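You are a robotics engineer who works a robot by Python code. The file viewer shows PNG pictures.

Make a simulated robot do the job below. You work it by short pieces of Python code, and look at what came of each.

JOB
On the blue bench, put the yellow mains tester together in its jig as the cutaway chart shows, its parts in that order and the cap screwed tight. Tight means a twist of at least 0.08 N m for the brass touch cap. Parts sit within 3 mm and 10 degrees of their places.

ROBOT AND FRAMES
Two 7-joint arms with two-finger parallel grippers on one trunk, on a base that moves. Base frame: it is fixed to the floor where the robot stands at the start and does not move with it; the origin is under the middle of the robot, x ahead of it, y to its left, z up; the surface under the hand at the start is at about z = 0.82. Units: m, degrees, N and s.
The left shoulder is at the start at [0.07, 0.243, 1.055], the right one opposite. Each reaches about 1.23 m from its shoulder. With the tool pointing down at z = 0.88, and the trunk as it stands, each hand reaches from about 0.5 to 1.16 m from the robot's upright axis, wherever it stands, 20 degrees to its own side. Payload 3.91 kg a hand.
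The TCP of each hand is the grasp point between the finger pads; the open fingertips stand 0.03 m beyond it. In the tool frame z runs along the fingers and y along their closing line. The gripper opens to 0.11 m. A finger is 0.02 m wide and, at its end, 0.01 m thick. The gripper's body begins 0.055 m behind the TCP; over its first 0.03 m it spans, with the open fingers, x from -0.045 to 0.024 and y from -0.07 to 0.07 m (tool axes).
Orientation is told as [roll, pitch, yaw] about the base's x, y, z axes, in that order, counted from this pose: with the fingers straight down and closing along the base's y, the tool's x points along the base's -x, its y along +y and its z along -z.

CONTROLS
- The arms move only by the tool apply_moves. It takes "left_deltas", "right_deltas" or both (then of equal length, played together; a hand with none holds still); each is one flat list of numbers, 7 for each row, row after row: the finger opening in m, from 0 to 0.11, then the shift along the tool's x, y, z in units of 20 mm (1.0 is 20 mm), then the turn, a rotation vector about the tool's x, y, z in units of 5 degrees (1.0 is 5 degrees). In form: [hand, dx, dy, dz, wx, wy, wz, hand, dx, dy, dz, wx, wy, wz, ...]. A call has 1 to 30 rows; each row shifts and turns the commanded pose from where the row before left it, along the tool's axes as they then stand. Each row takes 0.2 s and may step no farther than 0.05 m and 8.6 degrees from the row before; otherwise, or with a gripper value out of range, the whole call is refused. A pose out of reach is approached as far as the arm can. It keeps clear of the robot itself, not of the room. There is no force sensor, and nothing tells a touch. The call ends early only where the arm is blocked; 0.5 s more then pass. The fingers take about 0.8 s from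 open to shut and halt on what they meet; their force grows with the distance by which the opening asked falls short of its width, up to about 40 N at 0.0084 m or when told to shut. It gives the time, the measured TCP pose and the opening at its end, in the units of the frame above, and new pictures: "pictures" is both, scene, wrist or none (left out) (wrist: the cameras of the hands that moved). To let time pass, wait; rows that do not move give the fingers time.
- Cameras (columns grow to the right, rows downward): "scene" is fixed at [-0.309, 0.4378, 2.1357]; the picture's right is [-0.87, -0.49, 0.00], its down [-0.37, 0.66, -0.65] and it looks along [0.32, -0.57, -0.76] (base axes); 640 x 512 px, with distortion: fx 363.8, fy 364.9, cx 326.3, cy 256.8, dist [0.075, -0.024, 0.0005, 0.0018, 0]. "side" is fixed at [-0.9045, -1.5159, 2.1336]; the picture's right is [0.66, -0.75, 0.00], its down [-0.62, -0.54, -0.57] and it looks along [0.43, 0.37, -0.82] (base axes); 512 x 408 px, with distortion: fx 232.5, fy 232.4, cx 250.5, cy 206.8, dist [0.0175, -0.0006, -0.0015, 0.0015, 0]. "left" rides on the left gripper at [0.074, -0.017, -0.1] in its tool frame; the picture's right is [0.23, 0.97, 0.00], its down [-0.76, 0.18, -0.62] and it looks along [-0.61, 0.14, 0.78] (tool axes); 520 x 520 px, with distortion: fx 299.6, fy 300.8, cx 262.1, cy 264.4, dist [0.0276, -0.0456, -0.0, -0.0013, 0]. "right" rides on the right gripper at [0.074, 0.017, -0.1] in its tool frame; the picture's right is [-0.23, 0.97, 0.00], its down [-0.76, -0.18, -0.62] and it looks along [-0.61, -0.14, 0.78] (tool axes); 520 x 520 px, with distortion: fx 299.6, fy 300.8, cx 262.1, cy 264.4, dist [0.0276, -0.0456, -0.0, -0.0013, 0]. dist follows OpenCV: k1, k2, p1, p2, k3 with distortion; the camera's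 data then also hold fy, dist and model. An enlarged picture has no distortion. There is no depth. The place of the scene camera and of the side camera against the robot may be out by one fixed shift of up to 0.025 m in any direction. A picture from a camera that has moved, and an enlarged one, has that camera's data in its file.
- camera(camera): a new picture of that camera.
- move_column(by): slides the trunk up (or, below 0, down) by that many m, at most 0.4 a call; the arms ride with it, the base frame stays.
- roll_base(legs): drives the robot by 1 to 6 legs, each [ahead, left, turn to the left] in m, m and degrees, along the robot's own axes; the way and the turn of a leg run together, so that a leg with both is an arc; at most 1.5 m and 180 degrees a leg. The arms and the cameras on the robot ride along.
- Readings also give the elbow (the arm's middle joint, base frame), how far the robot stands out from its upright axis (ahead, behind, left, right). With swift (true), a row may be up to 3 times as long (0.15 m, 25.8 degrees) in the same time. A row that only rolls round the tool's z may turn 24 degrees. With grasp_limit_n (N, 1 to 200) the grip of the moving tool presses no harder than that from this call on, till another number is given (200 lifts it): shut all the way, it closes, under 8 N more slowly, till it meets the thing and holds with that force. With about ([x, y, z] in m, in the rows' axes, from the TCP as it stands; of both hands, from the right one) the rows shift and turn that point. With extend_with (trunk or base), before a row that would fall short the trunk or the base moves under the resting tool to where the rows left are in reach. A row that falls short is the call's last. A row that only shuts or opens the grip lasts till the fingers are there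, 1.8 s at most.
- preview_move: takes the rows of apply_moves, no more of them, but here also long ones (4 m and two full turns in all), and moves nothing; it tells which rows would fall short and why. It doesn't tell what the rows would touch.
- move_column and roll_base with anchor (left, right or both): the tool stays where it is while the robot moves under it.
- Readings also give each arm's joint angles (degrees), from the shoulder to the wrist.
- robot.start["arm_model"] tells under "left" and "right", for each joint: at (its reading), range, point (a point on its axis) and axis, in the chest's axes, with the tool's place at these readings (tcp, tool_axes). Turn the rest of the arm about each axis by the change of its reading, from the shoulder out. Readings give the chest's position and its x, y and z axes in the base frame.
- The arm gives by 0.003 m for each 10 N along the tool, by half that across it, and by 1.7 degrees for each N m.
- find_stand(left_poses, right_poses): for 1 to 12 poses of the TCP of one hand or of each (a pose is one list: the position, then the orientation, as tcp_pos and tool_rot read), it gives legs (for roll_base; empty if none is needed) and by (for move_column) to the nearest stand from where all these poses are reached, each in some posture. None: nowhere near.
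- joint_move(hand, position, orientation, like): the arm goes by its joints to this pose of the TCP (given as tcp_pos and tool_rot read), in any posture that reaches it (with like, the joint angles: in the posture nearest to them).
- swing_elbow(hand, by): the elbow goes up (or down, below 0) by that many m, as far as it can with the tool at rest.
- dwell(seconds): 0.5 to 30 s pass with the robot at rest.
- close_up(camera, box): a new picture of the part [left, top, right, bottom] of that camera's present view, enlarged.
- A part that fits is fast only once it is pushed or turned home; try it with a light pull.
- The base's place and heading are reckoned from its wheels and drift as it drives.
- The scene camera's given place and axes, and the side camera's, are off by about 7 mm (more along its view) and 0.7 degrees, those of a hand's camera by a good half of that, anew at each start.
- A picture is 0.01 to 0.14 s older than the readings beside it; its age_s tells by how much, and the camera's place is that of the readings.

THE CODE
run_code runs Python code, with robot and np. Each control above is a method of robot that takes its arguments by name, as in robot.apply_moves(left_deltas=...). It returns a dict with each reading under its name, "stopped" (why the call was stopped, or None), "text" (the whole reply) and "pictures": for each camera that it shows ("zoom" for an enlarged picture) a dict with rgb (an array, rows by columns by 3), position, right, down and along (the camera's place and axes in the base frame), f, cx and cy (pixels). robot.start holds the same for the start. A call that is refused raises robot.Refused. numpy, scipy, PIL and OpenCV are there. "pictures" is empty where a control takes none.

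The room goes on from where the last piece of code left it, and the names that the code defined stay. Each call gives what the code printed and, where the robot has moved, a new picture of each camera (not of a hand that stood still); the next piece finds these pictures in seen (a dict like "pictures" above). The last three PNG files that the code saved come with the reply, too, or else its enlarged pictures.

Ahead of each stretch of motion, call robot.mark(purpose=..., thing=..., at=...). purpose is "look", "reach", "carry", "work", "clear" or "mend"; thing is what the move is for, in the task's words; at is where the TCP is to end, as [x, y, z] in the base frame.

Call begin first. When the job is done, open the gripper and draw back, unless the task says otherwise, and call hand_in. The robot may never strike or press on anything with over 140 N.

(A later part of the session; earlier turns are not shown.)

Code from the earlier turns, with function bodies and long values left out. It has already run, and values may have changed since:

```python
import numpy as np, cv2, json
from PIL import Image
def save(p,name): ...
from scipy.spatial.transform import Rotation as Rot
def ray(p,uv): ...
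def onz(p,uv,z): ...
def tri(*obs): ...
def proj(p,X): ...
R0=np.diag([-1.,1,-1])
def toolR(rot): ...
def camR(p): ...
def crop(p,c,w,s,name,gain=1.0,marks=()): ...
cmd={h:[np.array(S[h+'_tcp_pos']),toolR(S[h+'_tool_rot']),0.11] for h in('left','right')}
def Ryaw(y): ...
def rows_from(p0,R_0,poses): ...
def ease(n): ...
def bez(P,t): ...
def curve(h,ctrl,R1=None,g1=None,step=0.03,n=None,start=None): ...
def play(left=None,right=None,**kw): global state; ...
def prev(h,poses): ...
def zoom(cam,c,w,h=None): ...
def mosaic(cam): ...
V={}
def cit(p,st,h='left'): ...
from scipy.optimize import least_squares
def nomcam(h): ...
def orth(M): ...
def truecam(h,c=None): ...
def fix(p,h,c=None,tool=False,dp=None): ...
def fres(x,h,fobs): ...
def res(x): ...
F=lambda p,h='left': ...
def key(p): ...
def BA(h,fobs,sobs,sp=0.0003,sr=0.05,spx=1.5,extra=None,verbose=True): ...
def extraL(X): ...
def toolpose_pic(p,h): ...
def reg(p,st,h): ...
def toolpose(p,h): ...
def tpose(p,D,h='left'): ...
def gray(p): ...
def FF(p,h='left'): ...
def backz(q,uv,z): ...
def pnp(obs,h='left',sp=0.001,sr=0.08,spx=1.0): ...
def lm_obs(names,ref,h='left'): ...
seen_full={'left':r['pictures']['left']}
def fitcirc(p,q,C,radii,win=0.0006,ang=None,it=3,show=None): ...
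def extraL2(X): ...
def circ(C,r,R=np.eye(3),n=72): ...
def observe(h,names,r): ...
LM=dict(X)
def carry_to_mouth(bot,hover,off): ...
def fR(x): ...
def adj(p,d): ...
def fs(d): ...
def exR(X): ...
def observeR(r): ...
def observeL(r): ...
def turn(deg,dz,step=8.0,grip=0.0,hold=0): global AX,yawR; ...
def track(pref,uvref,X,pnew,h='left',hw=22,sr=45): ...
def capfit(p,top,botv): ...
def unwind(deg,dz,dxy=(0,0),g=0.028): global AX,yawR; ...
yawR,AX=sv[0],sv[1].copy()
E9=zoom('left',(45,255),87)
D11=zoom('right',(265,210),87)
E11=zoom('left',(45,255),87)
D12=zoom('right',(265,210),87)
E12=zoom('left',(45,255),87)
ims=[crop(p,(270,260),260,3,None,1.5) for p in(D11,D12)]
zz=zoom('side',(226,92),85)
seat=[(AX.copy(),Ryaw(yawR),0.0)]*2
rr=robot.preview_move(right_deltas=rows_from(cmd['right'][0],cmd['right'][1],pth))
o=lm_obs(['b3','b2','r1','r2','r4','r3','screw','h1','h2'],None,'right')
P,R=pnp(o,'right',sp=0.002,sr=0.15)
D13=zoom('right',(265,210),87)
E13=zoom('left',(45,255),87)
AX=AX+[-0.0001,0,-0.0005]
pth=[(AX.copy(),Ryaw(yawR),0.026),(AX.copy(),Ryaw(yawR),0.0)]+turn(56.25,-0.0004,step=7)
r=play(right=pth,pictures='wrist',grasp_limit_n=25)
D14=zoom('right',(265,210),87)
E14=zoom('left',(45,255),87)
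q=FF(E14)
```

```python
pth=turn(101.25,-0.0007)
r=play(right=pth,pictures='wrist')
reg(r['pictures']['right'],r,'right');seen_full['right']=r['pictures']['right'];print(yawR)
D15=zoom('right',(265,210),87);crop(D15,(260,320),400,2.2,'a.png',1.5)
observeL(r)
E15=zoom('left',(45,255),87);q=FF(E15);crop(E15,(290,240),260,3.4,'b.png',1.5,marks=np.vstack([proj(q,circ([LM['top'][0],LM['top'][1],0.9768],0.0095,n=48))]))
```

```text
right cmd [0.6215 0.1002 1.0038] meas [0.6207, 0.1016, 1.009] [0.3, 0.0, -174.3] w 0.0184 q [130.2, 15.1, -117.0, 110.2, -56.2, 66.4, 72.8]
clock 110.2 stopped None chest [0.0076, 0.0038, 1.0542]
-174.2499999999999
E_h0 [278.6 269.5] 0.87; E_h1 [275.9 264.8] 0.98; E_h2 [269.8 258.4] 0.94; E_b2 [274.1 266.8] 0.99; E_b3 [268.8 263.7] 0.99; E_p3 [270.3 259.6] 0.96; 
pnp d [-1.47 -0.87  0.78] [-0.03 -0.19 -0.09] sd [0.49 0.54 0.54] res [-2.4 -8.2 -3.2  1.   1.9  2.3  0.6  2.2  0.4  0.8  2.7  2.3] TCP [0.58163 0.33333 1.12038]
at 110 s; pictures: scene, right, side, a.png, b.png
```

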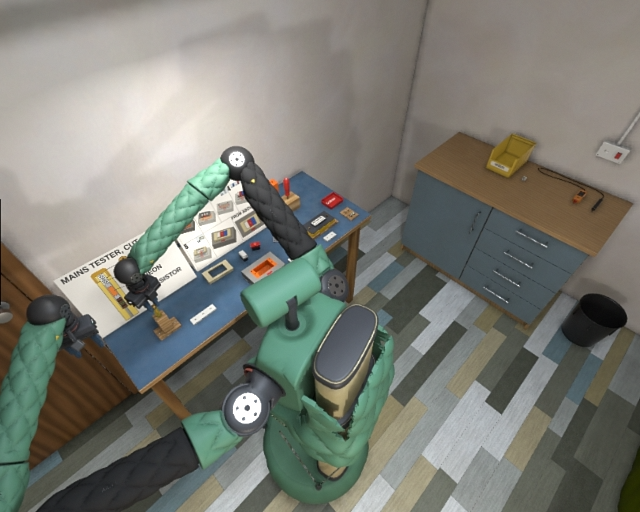

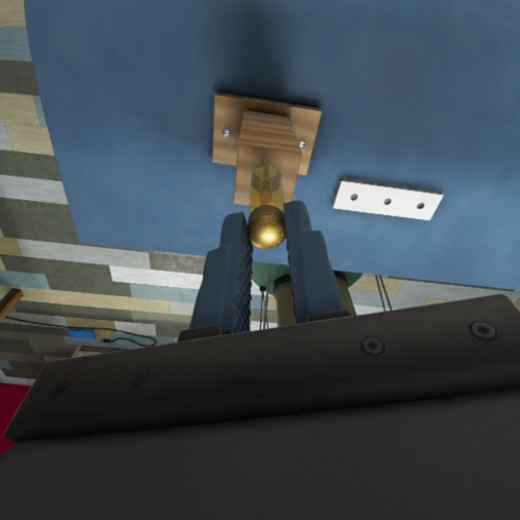

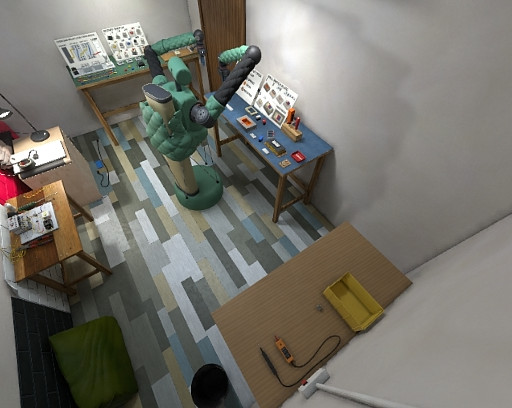

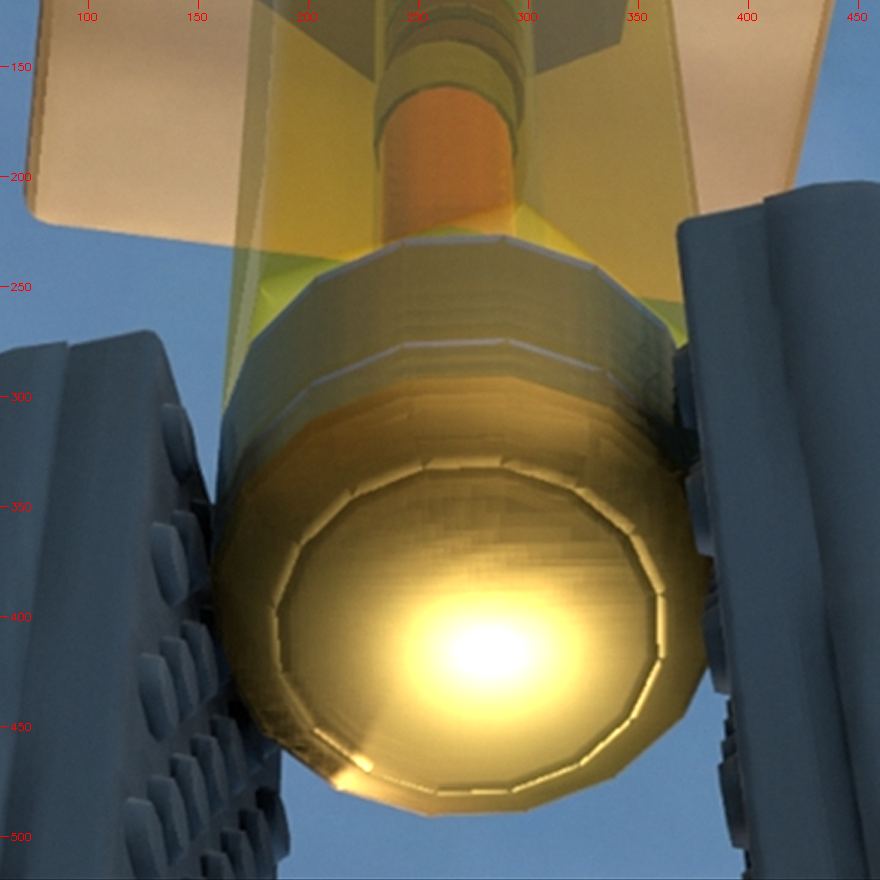

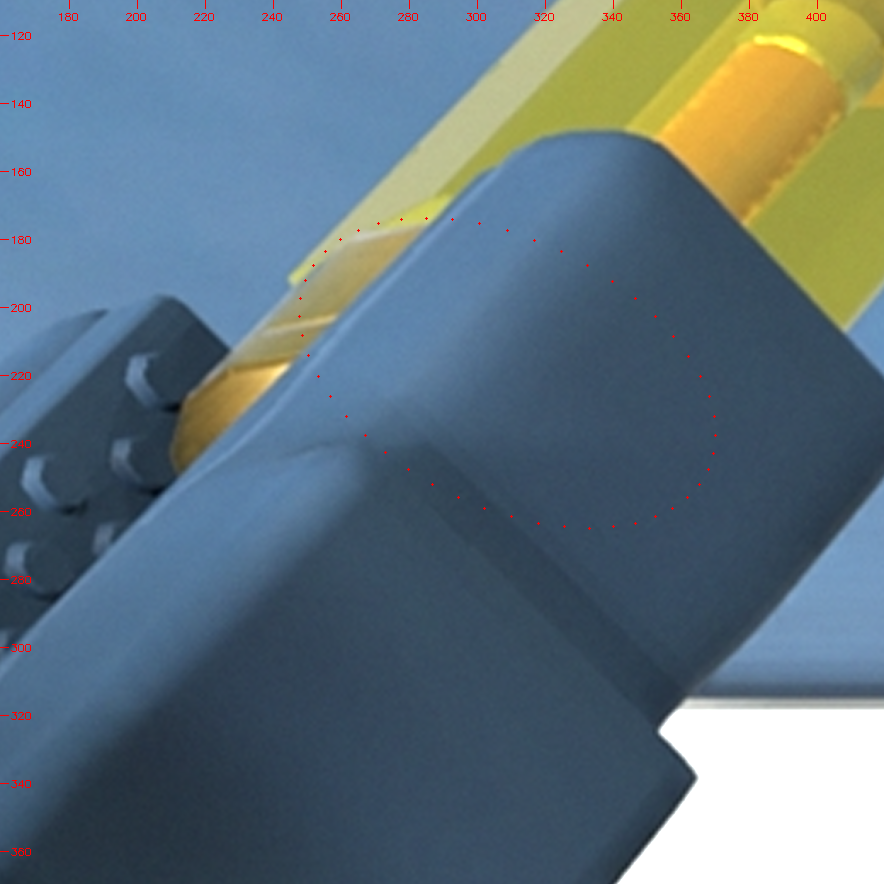

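```python
pth=turn(123.75,-0.0007)
rr=robot.preview_move(right_deltas=rows_from(cmd['right'][0],cmd['right'][1],pth));print(rr['text'])
assert 'every row' in rr['text']
r=play(right=pth,pictures='wrist')
P,R=observeR(r);print('cmd-true',(cmd['right'][0]-P)*1e3,'mouth in tool',R.T@(LM['top']-P),Rot.from_matrix(R@R0.T).as_euler('xyz',degrees=True),yawR%360)
D16=zoom('right',(265,210),87);crop(D16,(260,320),400,2.2,'a.png',1.5)
observeL(r)
E16=zoom('left',(45,255),87);q=FF(E16);crop(E16,(290,240),260,3.4,'b.png',1.5,marks=np.vstack([proj(q,circ([LM['top'][0],LM['top'][1],0.9768],0.0095,n=48))]))
```

```text
every row is in reach
right cmd [0.6215 0.1002 1.0031] meas [0.621, 0.1027, 1.008] [-0.1, 0.0, 62.1] w 0.0184 q [149.7, -0.1, -139.2, 110.3, -26.4, 48.3, 172.8]
clock 113.9 stopped None chest [0.0073, 0.0044, 1.0552]
Q_h3 [268.8 262.2] 0.93; Q_h0 [266.6 259.3] 0.95; Q_h1 [267.3 263.2] 0.96; Q_screw [263.8 265.1] 0.98; Q_b1 [264.9 263.9] 0.99; Q_r1 [264.4  63. ] 0.99; Q_r2 [260.8 -82.8] 0.0; Q_p1 [265.3 263.5] 0.9; Q_p4 [269.7 265.9] 0.97; 
pnp d [ 0.18 -1.14  1.06] [ 0.05 -0.05 -0.15] sd [0.17 0.2  0.38] res [ 2.   0.3  1.1  1.1  0.3  0.5  0.5  0.   0.1  0.2 -0.9  0.1 -0.6  1.3
 -2.5 -3.5] TCP [0.62118 0.10156 1.00906]
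cmd-true [ 0.27508285 -1.3892589  -5.97459416] mouth in tool [0.00056891 0.00029501 0.02468841] [-0.13269572 -0.0802994  61.94656482] 62.000000000000114
E_h0 [271.9 258.1] 0.96; E_h1 [277.8 258.2] 0.99; E_h2 [274.3 258.5] 0.98; E_b2 [272.8 261. ] 0.99; E_b3 [267.7 257.5] 0.98; E_p3 [263.7 250. ] 0.64; 
pnp d [-0.43 -1.    0.75] [-0.05 -0.01  0.01] sd [0.49 0.57 0.57] res [ 1.3  0.7 -2.  -0.8  0.2  0.   0.1  0.5  0.3 -0.3] TCP [0.58287 0.3333  1.12025]
at 114 s; pictures: scene, right, side, a.png, b.png
```

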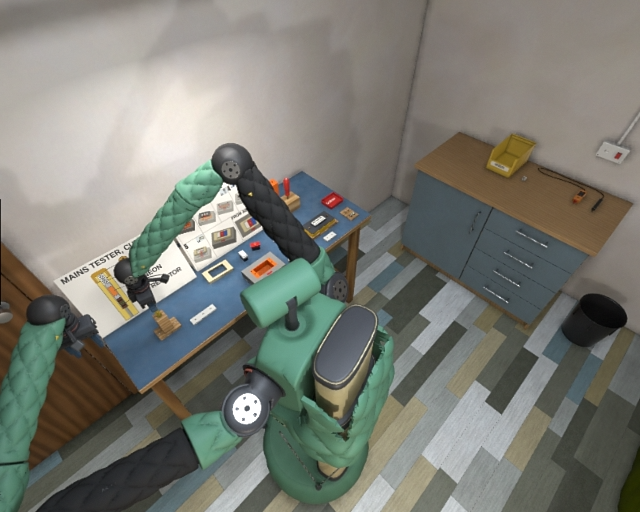

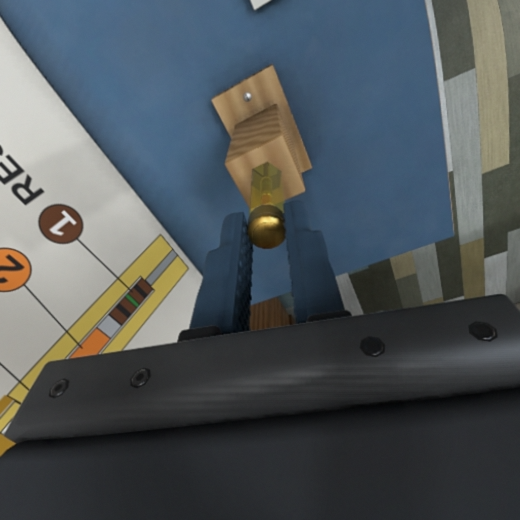

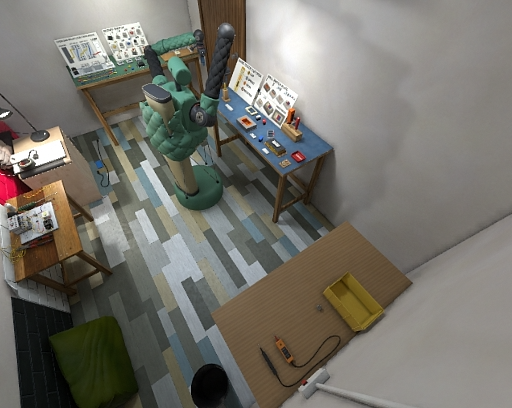

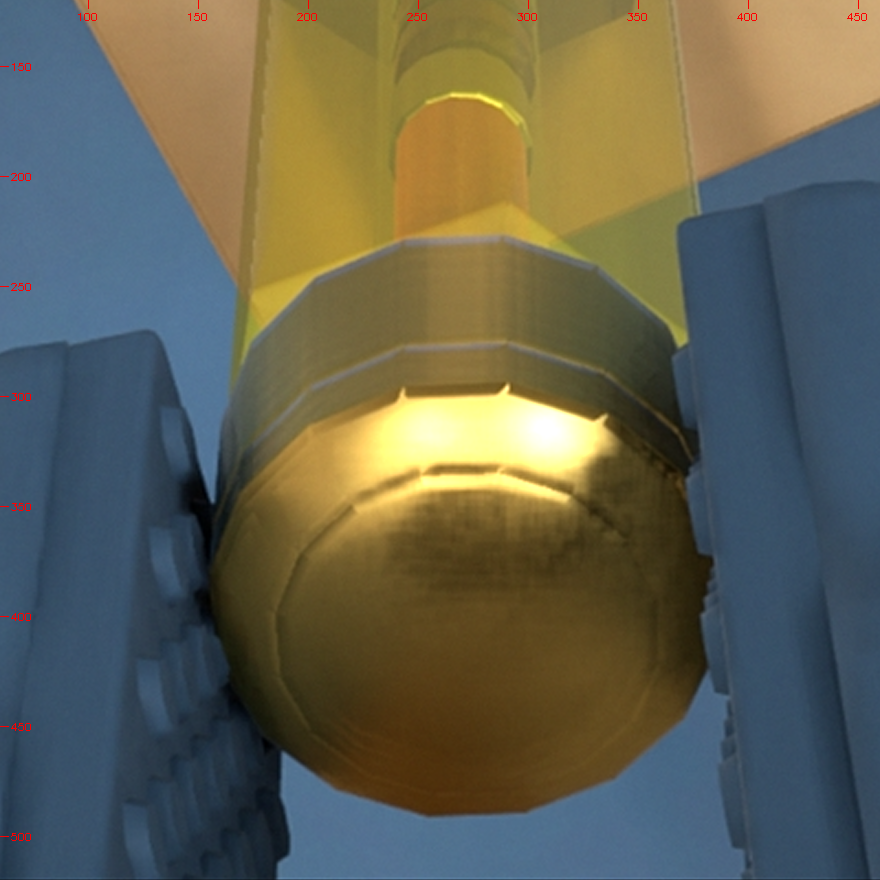

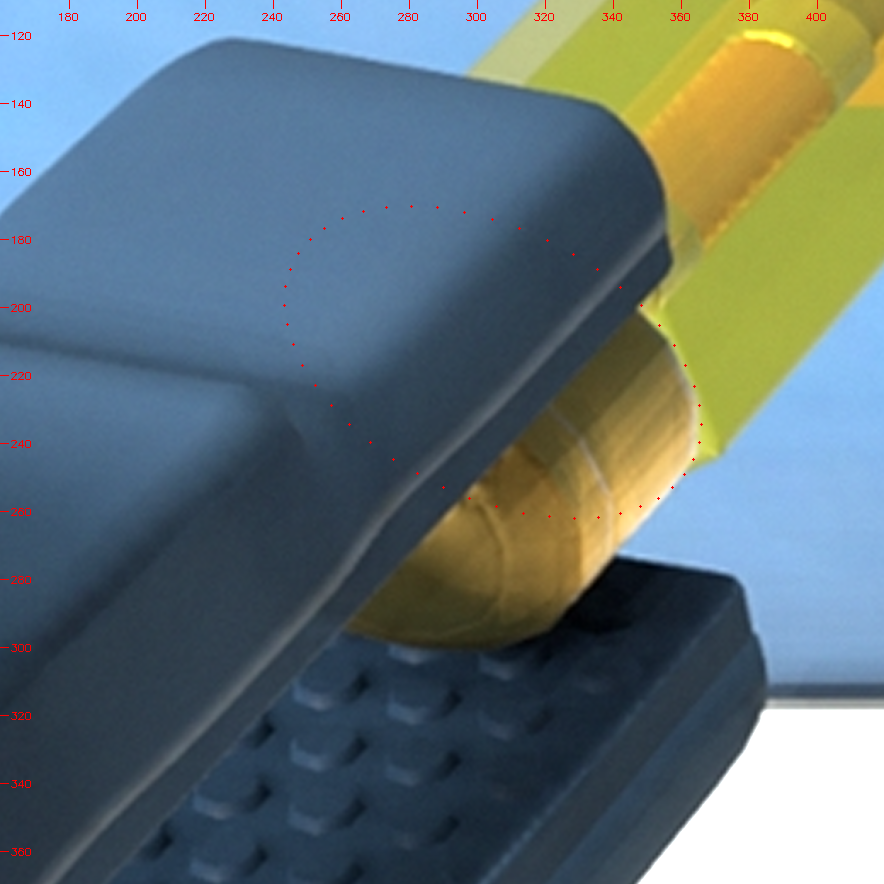

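```python
pth=unwind(292.5,0.0012,(0.0,0.0),g=0.036)
rr=robot.preview_move(right_deltas=rows_from(cmd['right'][0],cmd['right'][1],pth));print(rr['text'])
assert 'every row' in rr['text']
robot.mark(purpose='reach',thing='brass touch cap',at=[0.6207,0.1012,1.009])
r=play(right=pth+[pth[-1]],pictures='wrist')
print([l for l in r['text'].split('\n') if 'allow' in l or 'right_elbow' in l])
reg(r['pictures']['right'],r,'right');seen_full['right']=r['pictures']['right']
o=lm_obs(['b3','b2','r1','r2','r4','r3','screw','h1','h2'],None,'right');P,R=pnp(o,'right',sp=0.002,sr=0.15)
print('cmd-true',(cmd['right'][0]-P)*1e3,'mouth in tool',R.T@(LM['top']-P))
D17=zoom('right',(265,210),87);crop(D17,(260,320),400,2.2,'a.png',1.3)
observeL(r)
E17=zoom('left',(45,255),87);q=FF(E17);crop(E17,(290,240),260,3.4,'b.png',1.5,marks=np.vstack([proj(q,circ([LM['top'][0],LM['top'][1],0.976],0.0095,n=48))]))
```

```text
every row is in reach
right cmd [0.6215 0.1002 1.0043] meas [0.6209, 0.1017, 1.0075] [-0.1, 0.0, -5.4] w 0.0363 q [110.9, 20.7, -96.0, 110.4, -71.6, 84.6, -86.7]
clock 117.8 stopped None chest [0.0098, 0.0025, 1.0559]
['right_elbow: [0.5577, -0.4005, 1.237]', "right joints allow a turn about the tool's z of: [300.0, -80.0]"]
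b3 [253.4 258.5] 0.96; b2 [259.2 260.6] 0.99; r1 [263.9 261. ] 0.99; r2 [269.9 269.3] 0.98; r4 [273.8 275.8] 1.0; r3 [198.6 282.3] 0.98; screw [262.  257.1] 0.98; h1 [258.  253.1] 0.96; h2 [260.1 251.9] 0.91; 
pnp d [ 0.38 -0.08  1.18] [ 0.04  0.15 -0.04] sd [0.23 0.12 0.31] res [ 0.5  0.6  0.4 -2.  -0.2 -0.6 -1.5  2.9  0.2  0.6  0.2 -1.4  0.3 -0.8
  0.5  0.3 -0.3  0. ] TCP [0.62128 0.10162 1.00868]
cmd-true [ 0.18062159 -1.44948224 -4.39019569] mouth in tool [ 0.00045997 -0.00047153  0.02430646]
E_h0 [273.  258.7] 0.97; E_h1 [270.8 257.7] 0.99; E_h2 [269.1 258.2] 0.99; E_b2 [274.1 261.8] 1.0; E_b3 [268.6 258. ] 1.0; E_p3 [270.2 260. ] 0.99; 
pnp d [-0.14 -0.8   0.75] [-0.08  0.04  0.01] sd [0.49 0.54 0.54] res [ 0.6  0.1 -0.8 -0.1  0.2  0.2 -0.3  0.1 -0.1 -0.3  0.2  0.1] TCP [0.58286 0.3335  1.12035]
at 118 s; pictures: scene, right, side, a.png, b.png
```

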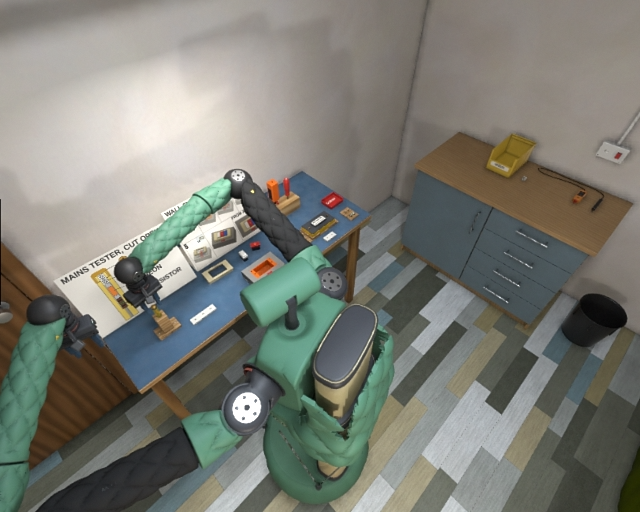

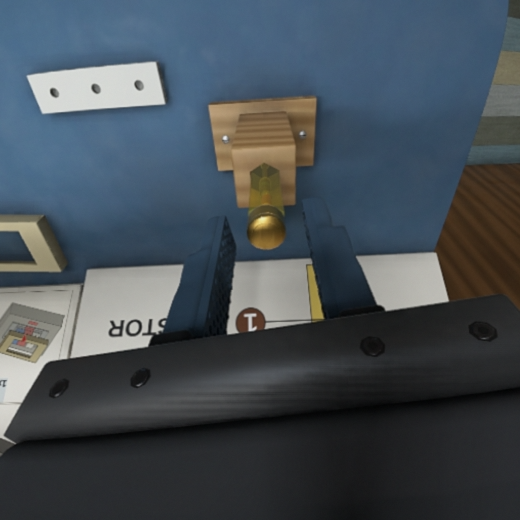

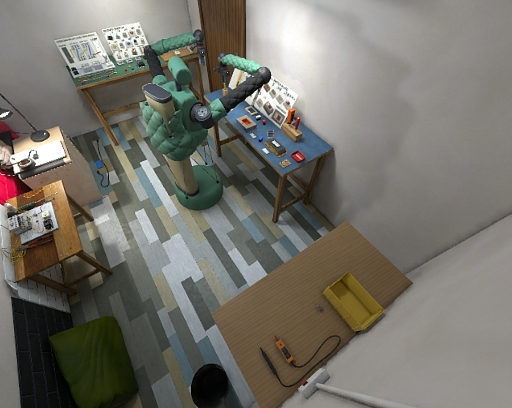

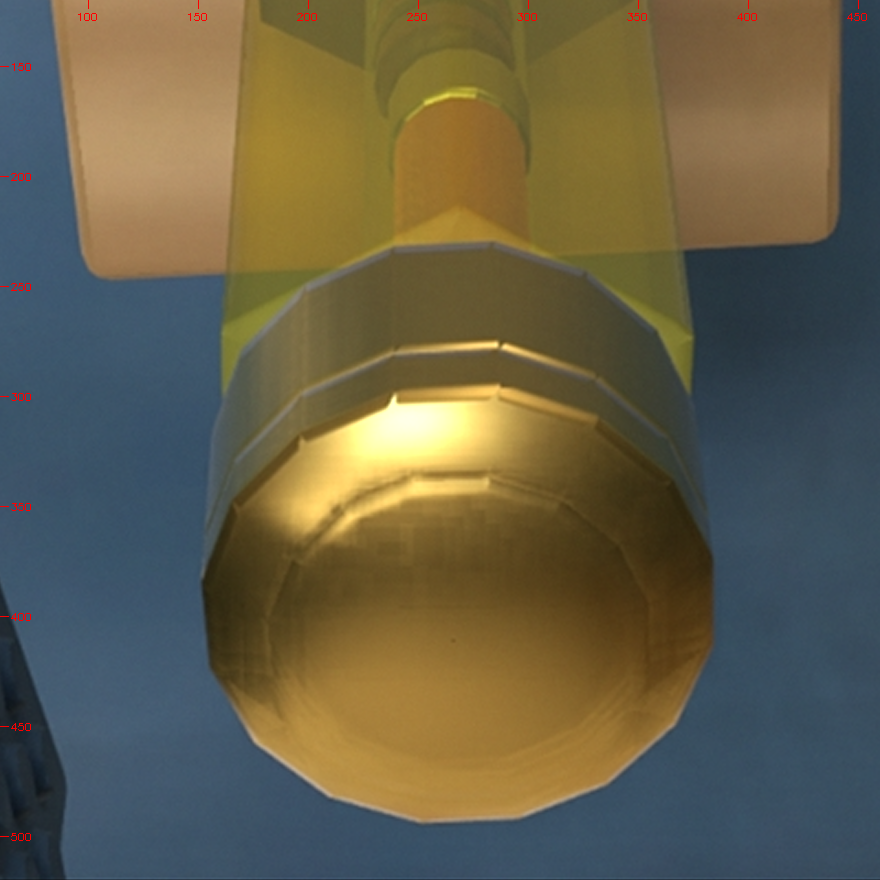

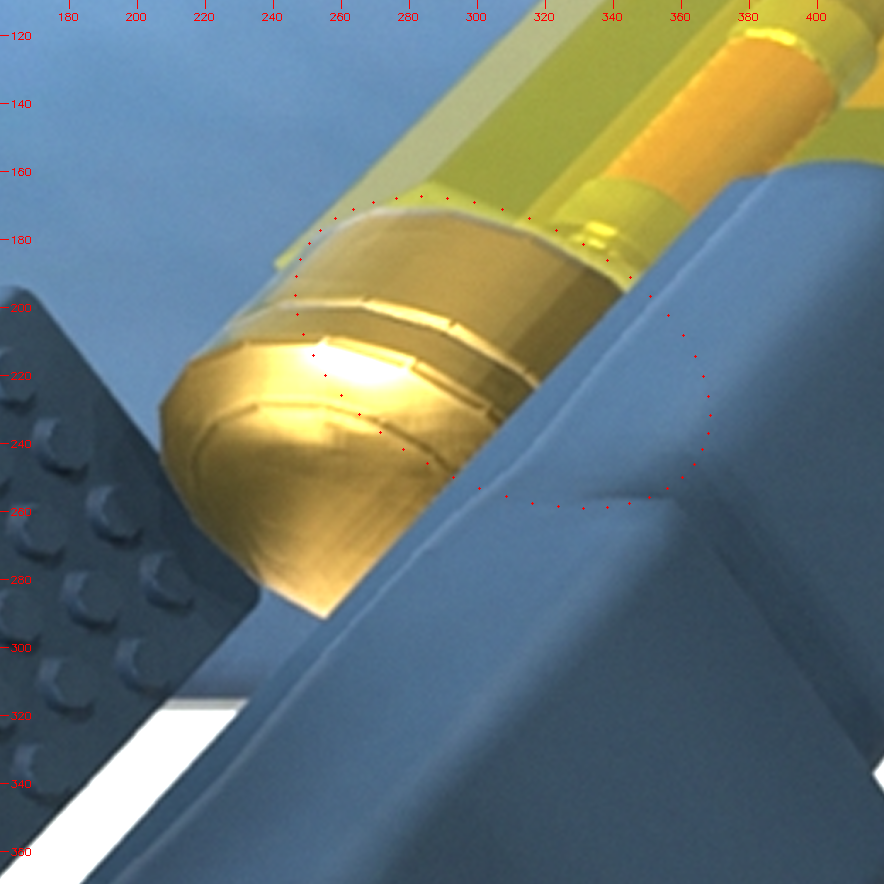

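```python
robot.mark(purpose='work',thing='brass touch cap',at=[0.6207,0.1012,1.0085])
d=R@np.array([0.0003,-0.0004,0]);d[2]=0.0002;AX=AX+d
pth=[(AX.copy(),Ryaw(yawR),0.026),(AX.copy(),Ryaw(yawR),0.0)]+turn(101.25,-0.0006)
r=play(right=pth,pictures='wrist',grasp_limit_n=25)
reg(r['pictures']['right'],r,'right');seen_full['right']=r['pictures']['right'];print(yawR)
D18=zoom('right',(265,210),87);crop(D18,(260,320),400,2.2,'a.png',1.4)
observeL(r)
E18=zoom('left',(45,255),87);q=FF(E18);crop(E18,(290,240),260,3.4,'b.png',1.5,marks=np.vstack([proj(q,circ([LM['top'][0],LM['top'][1],0.976],0.0095,n=48))]))
```

```text
right cmd [0.6211 0.0998 1.0039] meas [0.6204, 0.1023, 1.0092] [0.1, -0.3, -106.4] w 0.0182 q [121.2, 18.6, -106.9, 110.3, -64.2, 75.3, 10.3]
clock 121.8 stopped None chest [0.0088, 0.0027, 1.0542]
-106.74999999999989
E_h0 [272.4 257.1] 0.95; E_h1 [277.3 262. ] 0.99; E_h2 [268.8 257. ] 0.98; E_b2 [273.2 260.2] 0.99; E_b3 [268.1 262.5] 0.99; E_p3 [269.2 258.4] 0.98; 
pnp d [-0.34 -0.72  0.9 ] [-0.07  0.02  0.02] sd [0.49 0.54 0.54] res [ 0.7  0.3 -1.6 -0.3  0.  -0.2 -0.1  0.2  0.  -0.2  0.8  0.3] TCP [0.58316 0.33328 1.1204 ]
at 122 s; pictures: scene, right, side, a.png, b.png
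```

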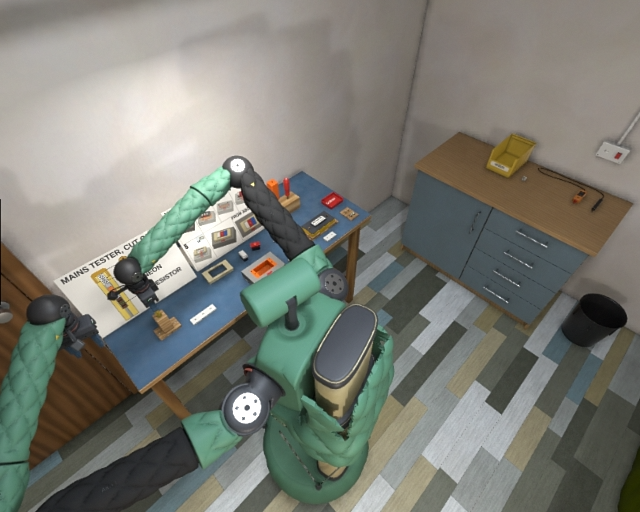

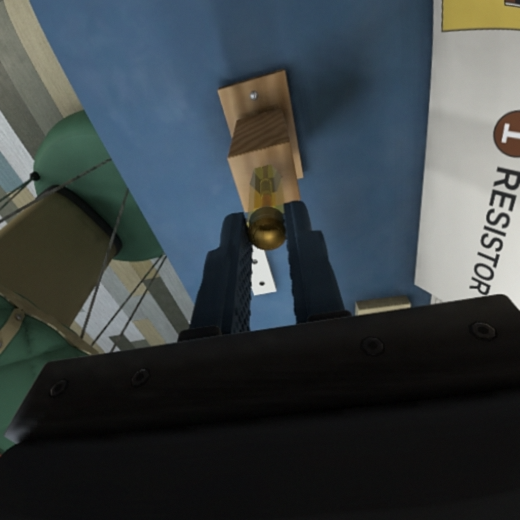

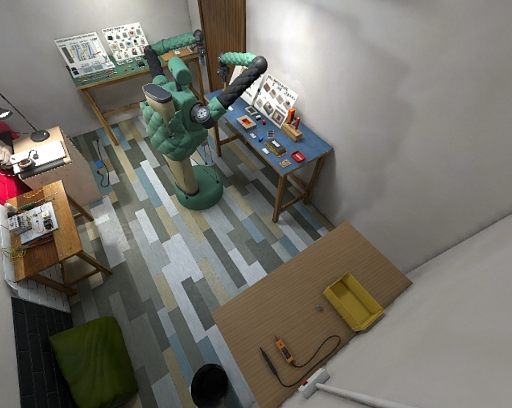

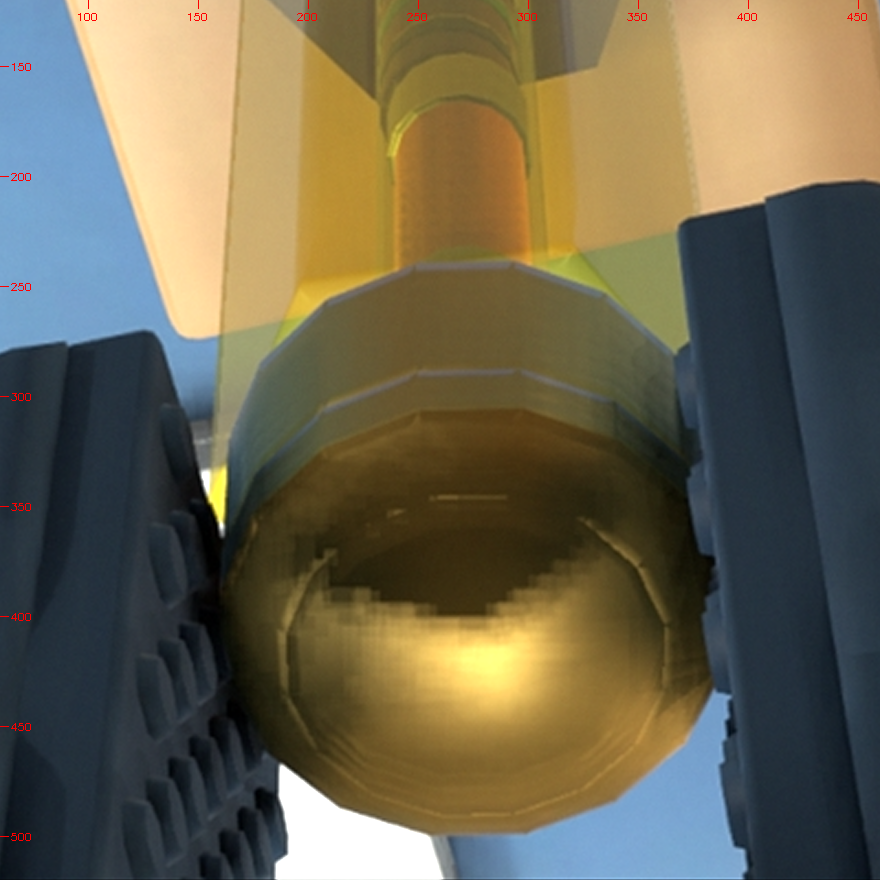

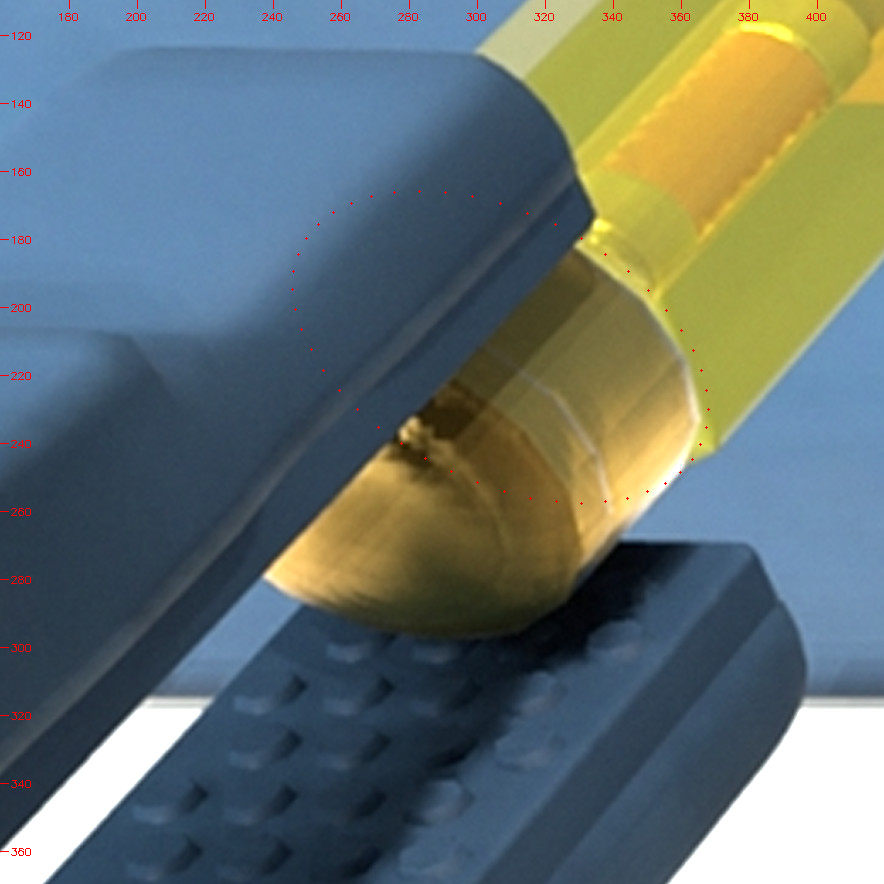

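```python
def yawpic(p): return Rot.from_matrix(toolpose_pic(p,'right')[1]@R0.T).as_euler('xyz',degrees=True)[2]
print('pic yaw',yawpic(D18),yawR)
pth=turn(12,0.0,step=4)
r=play(right=pth,pictures='wrist')
reg(r['pictures']['right'],r,'right');seen_full['right']=r['pictures']['right']
D19=zoom('right',(265,210),87);crop(D19,(260,320),400,2.2,'a.png',1.4);print('pic yaw',yawpic(D19),yawR)
V['Rt']=dict(m=mosaic('right'),full=seen_full['right'])
observeL(r)
E19=zoom('left',(45,255),87)
Image.fromarray(np.hstack([crop(p,(335,225),120,7,None,1.4) for p in(E18,E19)])).save('b.png')
```

```text
pic yaw -106.46773284646807 -106.74999999999989
right cmd [0.6211 0.0998 1.0039] meas [0.6206, 0.101, 1.0089] [0.0, -0.3, -118.7] w 0.0179 q [122.6, 18.3, -108.6, 110.4, -63.1, 73.8, 21.8]
clock 122.7 stopped None chest [0.0085, 0.0029, 1.0549]
pic yaw -118.78180292490717 -118.74999999999989
E_h0 [273.5 257.8] 0.96; E_h1 [272.6 257.3] 0.98; E_h2 [270.2 257.7] 0.98; E_b2 [274.3 260.9] 1.0; E_b3 [269.  257.1] 1.0; E_p3 [270.8 259.5] 0.98; 
pnp d [-0.34 -0.96  0.78] [-0.07  0.01  0.02] sd [0.49 0.54 0.54] res [ 1.   0.4 -1.7 -0.4 -0.   0.1 -0.1  0.3  0.1 -0.1  0.5 -0.1] TCP [0.58286 0.33314 1.12038]
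at 123 s; pictures: scene, right, side, a.png, b.png
```

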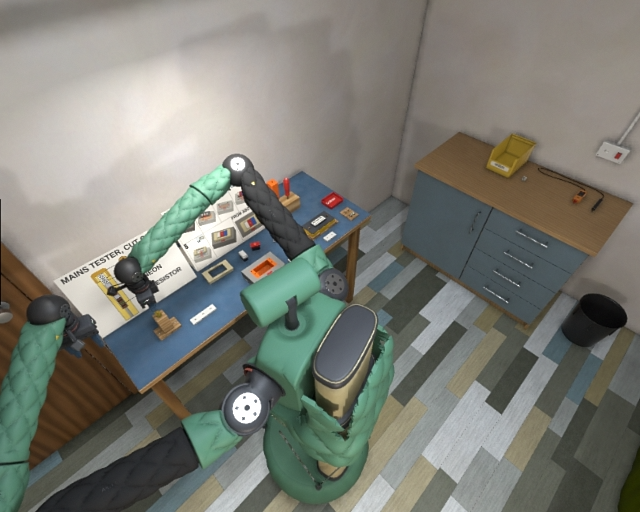

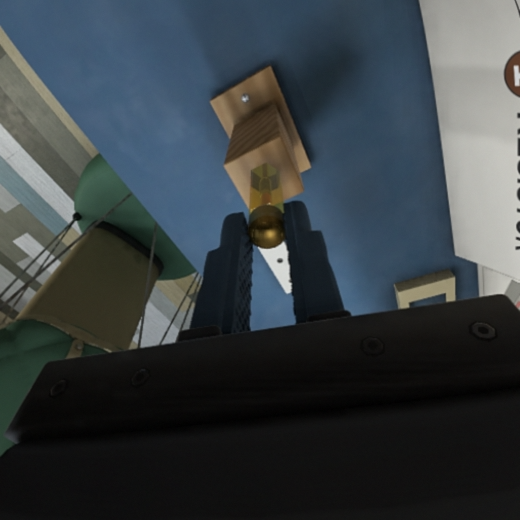

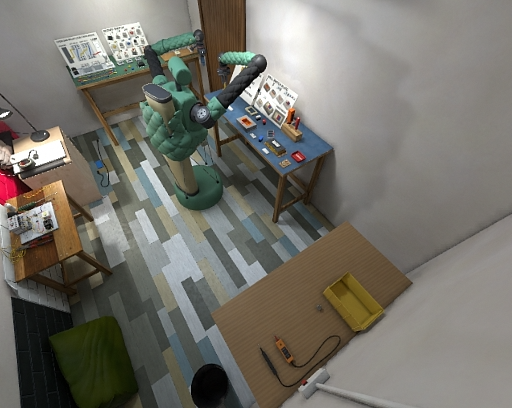

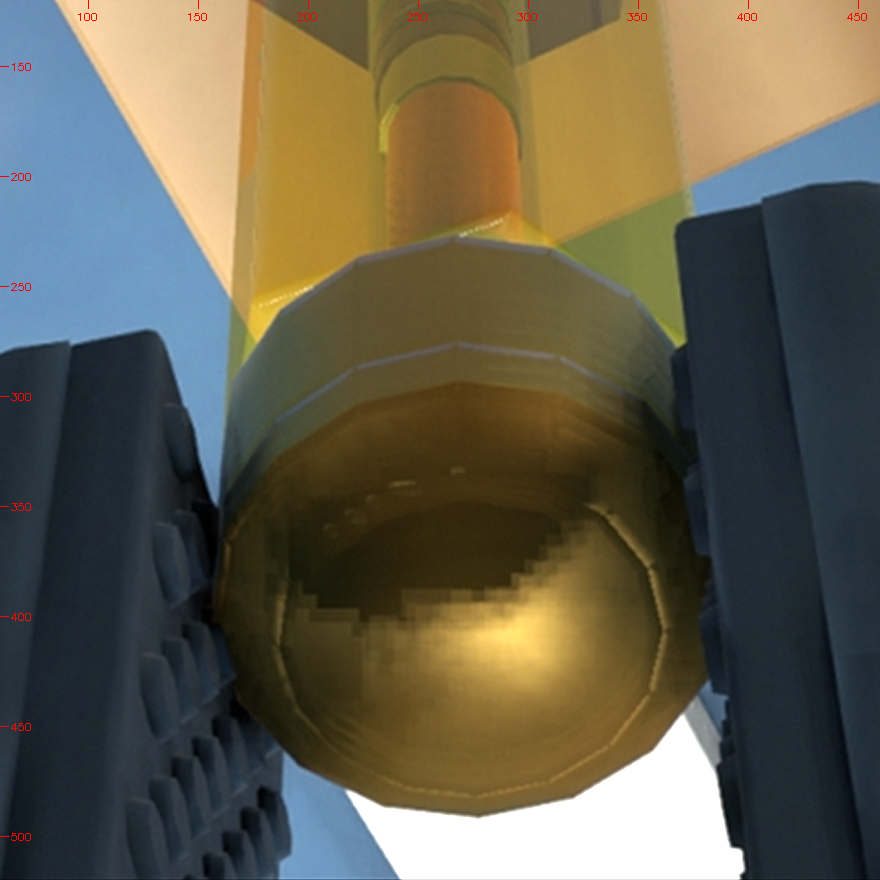

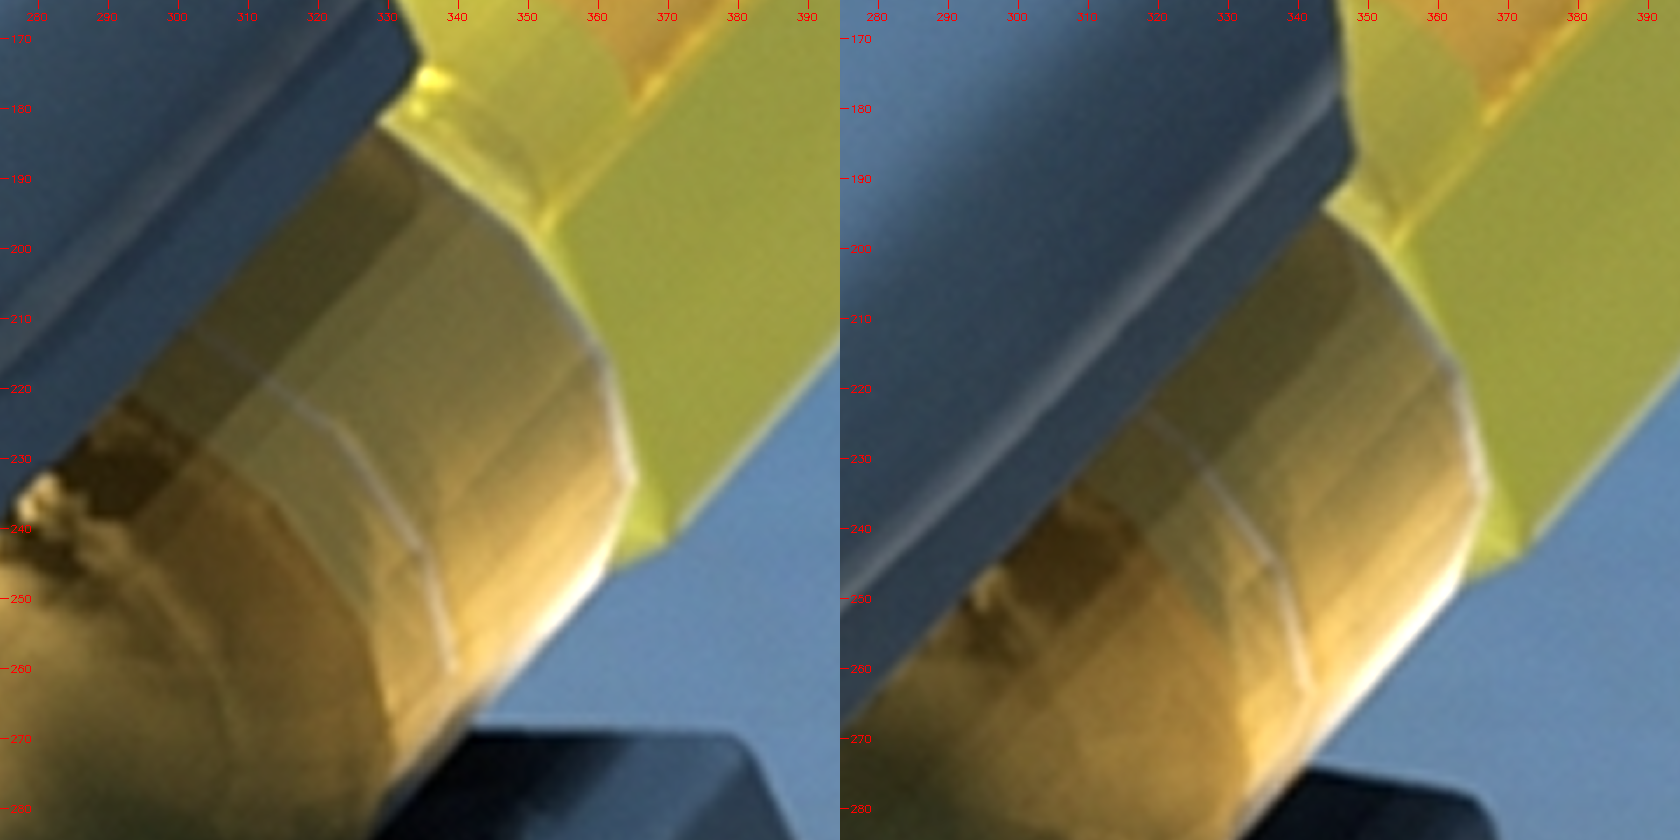

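```python
pth=[(AX.copy(),Ryaw(yawR),0.0)]+turn(28,0.0,step=4)
r=play(right=pth,pictures='wrist',grasp_limit_n=40)
reg(r['pictures']['right'],r,'right');seen_full['right']=r['pictures']['right']
D20=zoom('right',(265,210),87);crop(D20,(260,320),400,2.2,'a.png',1.4);print('pic yaw',yawpic(D20),yawR)
V['Rt']=dict(m=mosaic('right'),full=seen_full['right'])
observeL(r)
E20=zoom('left',(45,255),87)
Image.fromarray(np.hstack([crop(p,(335,225),120,7,None,1.4) for p in(E19,E20)])).save('b.png')
```

```text
right cmd [0.6211 0.0998 1.0039] meas [0.6208, 0.1018, 1.0095] [0.0, 0.1, -146.6] w 0.0181 q [126.1, 17.1, -112.4, 110.4, -60.1, 70.2, 47.8]
clock 124.6 stopped None chest [0.0086, 0.0028, 1.0544]
pic yaw -146.47450057145528 -146.7499999999999
E_h0 [273.4 257.6] 0.95; E_h1 [273.3 257.1] 0.98; E_h2 [269.6 257.5] 0.98; E_b2 [274.2 260.8] 0.99; E_b3 [268.9 256.8] 0.99; E_p3 [270.3 258.7] 0.96; 
pnp d [-0.38 -0.69  0.94] [-0.07  0.01  0.02] sd [0.49 0.54 0.54] res [ 1.1  0.3 -2.5 -0.6  0.5 -0.1 -0.   0.2  0.  -0.1  0.9  0.4] TCP [0.58292 0.33321 1.12054]
at 125 s; pictures: scene, right, side, a.png, b.png
```

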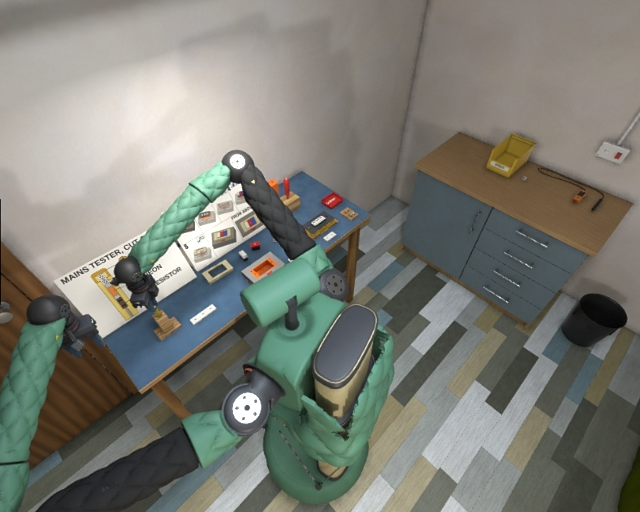

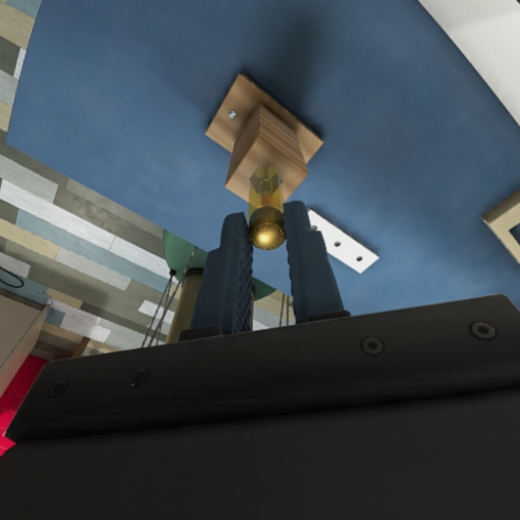

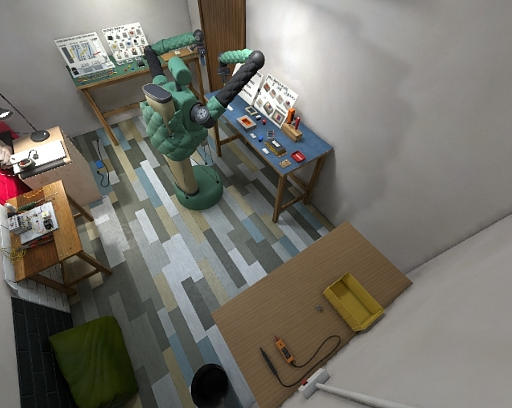

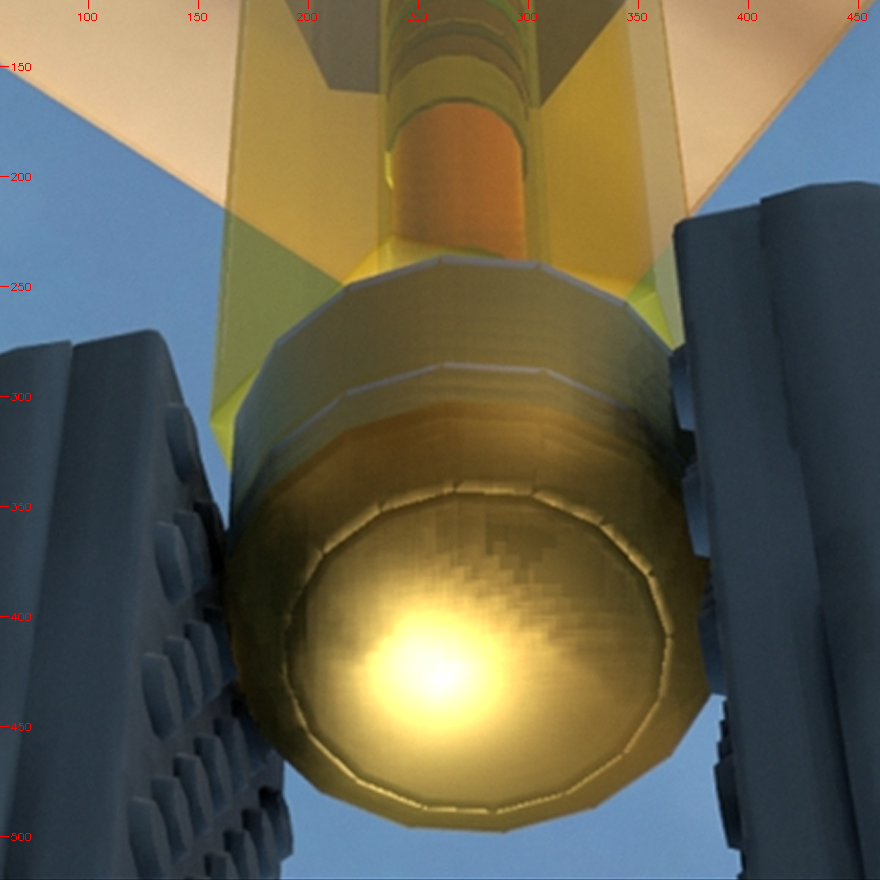

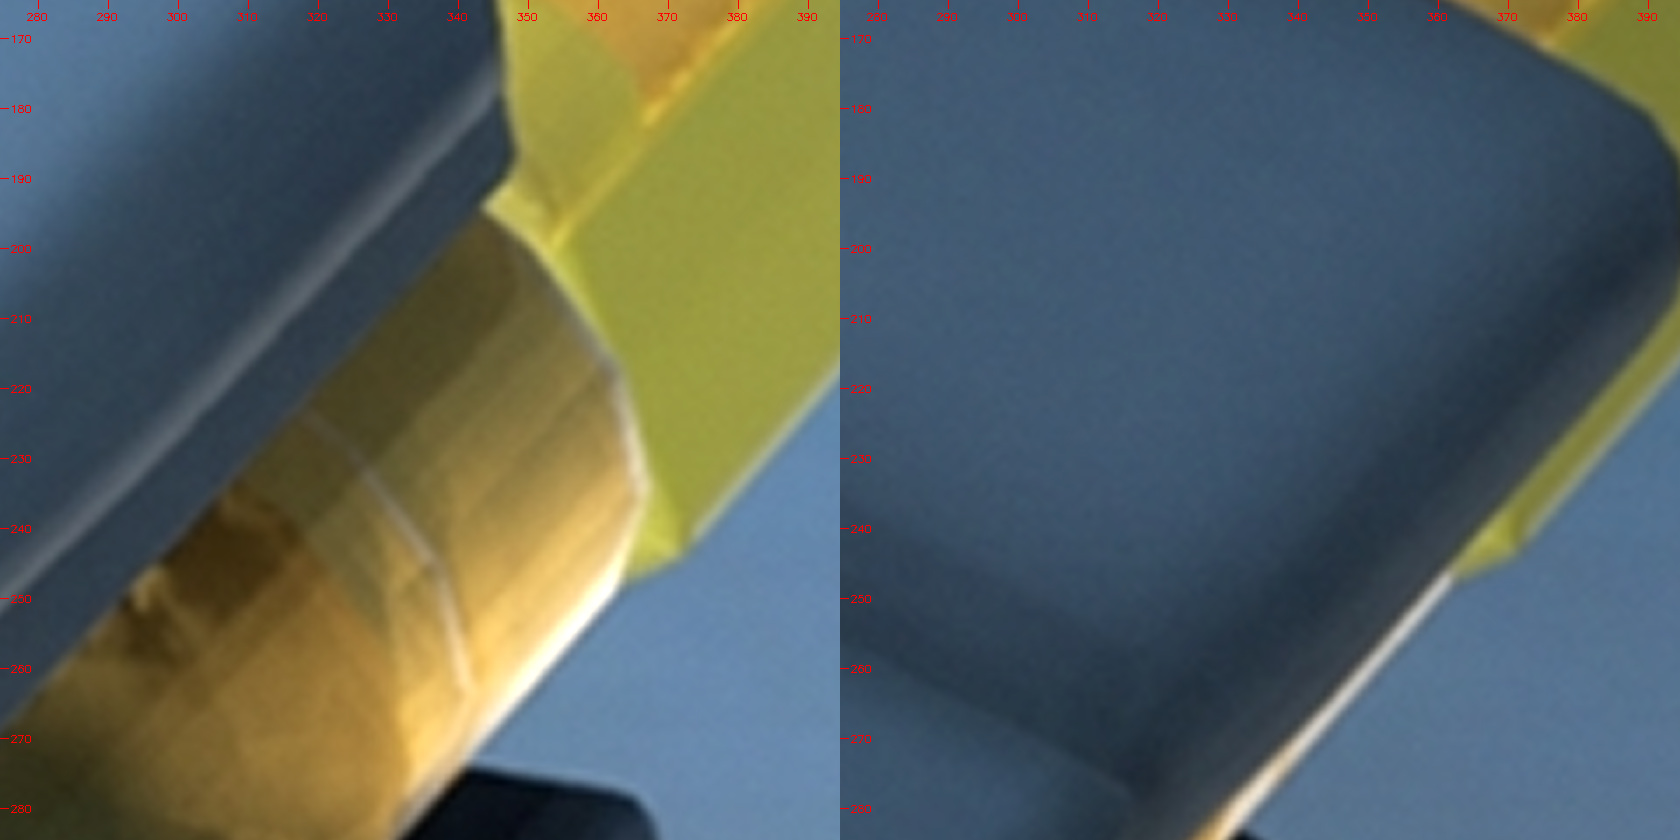

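```python
robot.mark(purpose='clear',thing='brass touch cap',at=[0.60,0.0,1.11])
def sift_obs(ms):
    sf=cv2.SIFT_create(contrastThreshold=0.01);out=[]
    for p in ms:
        k,d=sf.detectAndCompute(gray(p).astype(np.uint8),None);out.append((k,d))
    return out
r=play(right=[(AX.copy(),Ryaw(yawR),0.040)],pictures='wrist',grasp_limit_n=200)
reg(r['pictures']['right'],r,'right');seen_full['right']=r['pictures']['right']
mo=mosaic('right');print('pic yaw',yawpic(mo[0]),yawR)
# relative camera motion from tracked corners on bench-level things
obs=[]
for pa,pb in zip(V['Rt']['m'],mo):
    ga,gb=gray(pa).astype(np.uint8),gray(pb).astype(np.uint8)
    pts=cv2.goodFeaturesToTrack(ga,40,0.05,15)
    if pts is None: continue
    nx,stt,er=cv2.calcOpticalFlowPyrLK(ga,gb,pts,None,winSize=(21,21),maxLevel=2)
    for a,b,s_,e in zip(pts[:,0],nx[:,0],stt[:,0],er[:,0]):
        if s_ and e<6:
            X=onz(FF(pa,'right'),a,0.828)
            t=toolpose(pa,'right');Xt=X-t[0]
            if np.linalg.norm(X[:2]-LM['top'][:2])>0.03 and 0.45<X[0]<0.72 and proj(FF(V['Rt']['full'],'right'),X)[0][1]<285 and not(180<proj(FF(V['Rt']['full'],'right'),X)[0][0]<345 and proj(FF(V['Rt']['full'],'right'),X)[0][1]>190): obs.append((pa,a,b,X))
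print(len(obs))
f=lambda d:np.r_[np.concatenate([(proj(fix(pa,'right',dp=d),X)[0]-b)/0.3 for pa,a,b,X in obs]),d[:3]/0.001,d[3:]/np.radians(0.3)]
s=least_squares(f,np.zeros(6),x_scale=1e-3,loss='soft_l1');print((s.x[:3]*1e3).round(2),np.degrees(s.x[3:]).round(3),np.median(np.abs(s.fun)))
D21=zoom('right',(265,200),87);crop(D21,(260,260),520,1.7,'a.png',1.3)
```

```text
right cmd [0.6211 0.0998 1.0039] meas [0.621, 0.1017, 1.0098] [0.1, 0.0, -147.1] w 0.0399 q [126.2, 17.0, -112.4, 110.3, -60.0, 70.3, 48.2]
clock 125.4 stopped None chest [0.0086, 0.0028, 1.0544]
pic yaw -147.02450621110984 -146.7499999999999
17
[ 0.55 -0.12  0.45] [-0.081  0.135 -0.524] 0.6955688652798624
at 125 s; pictures: scene, right, side, a.png
```

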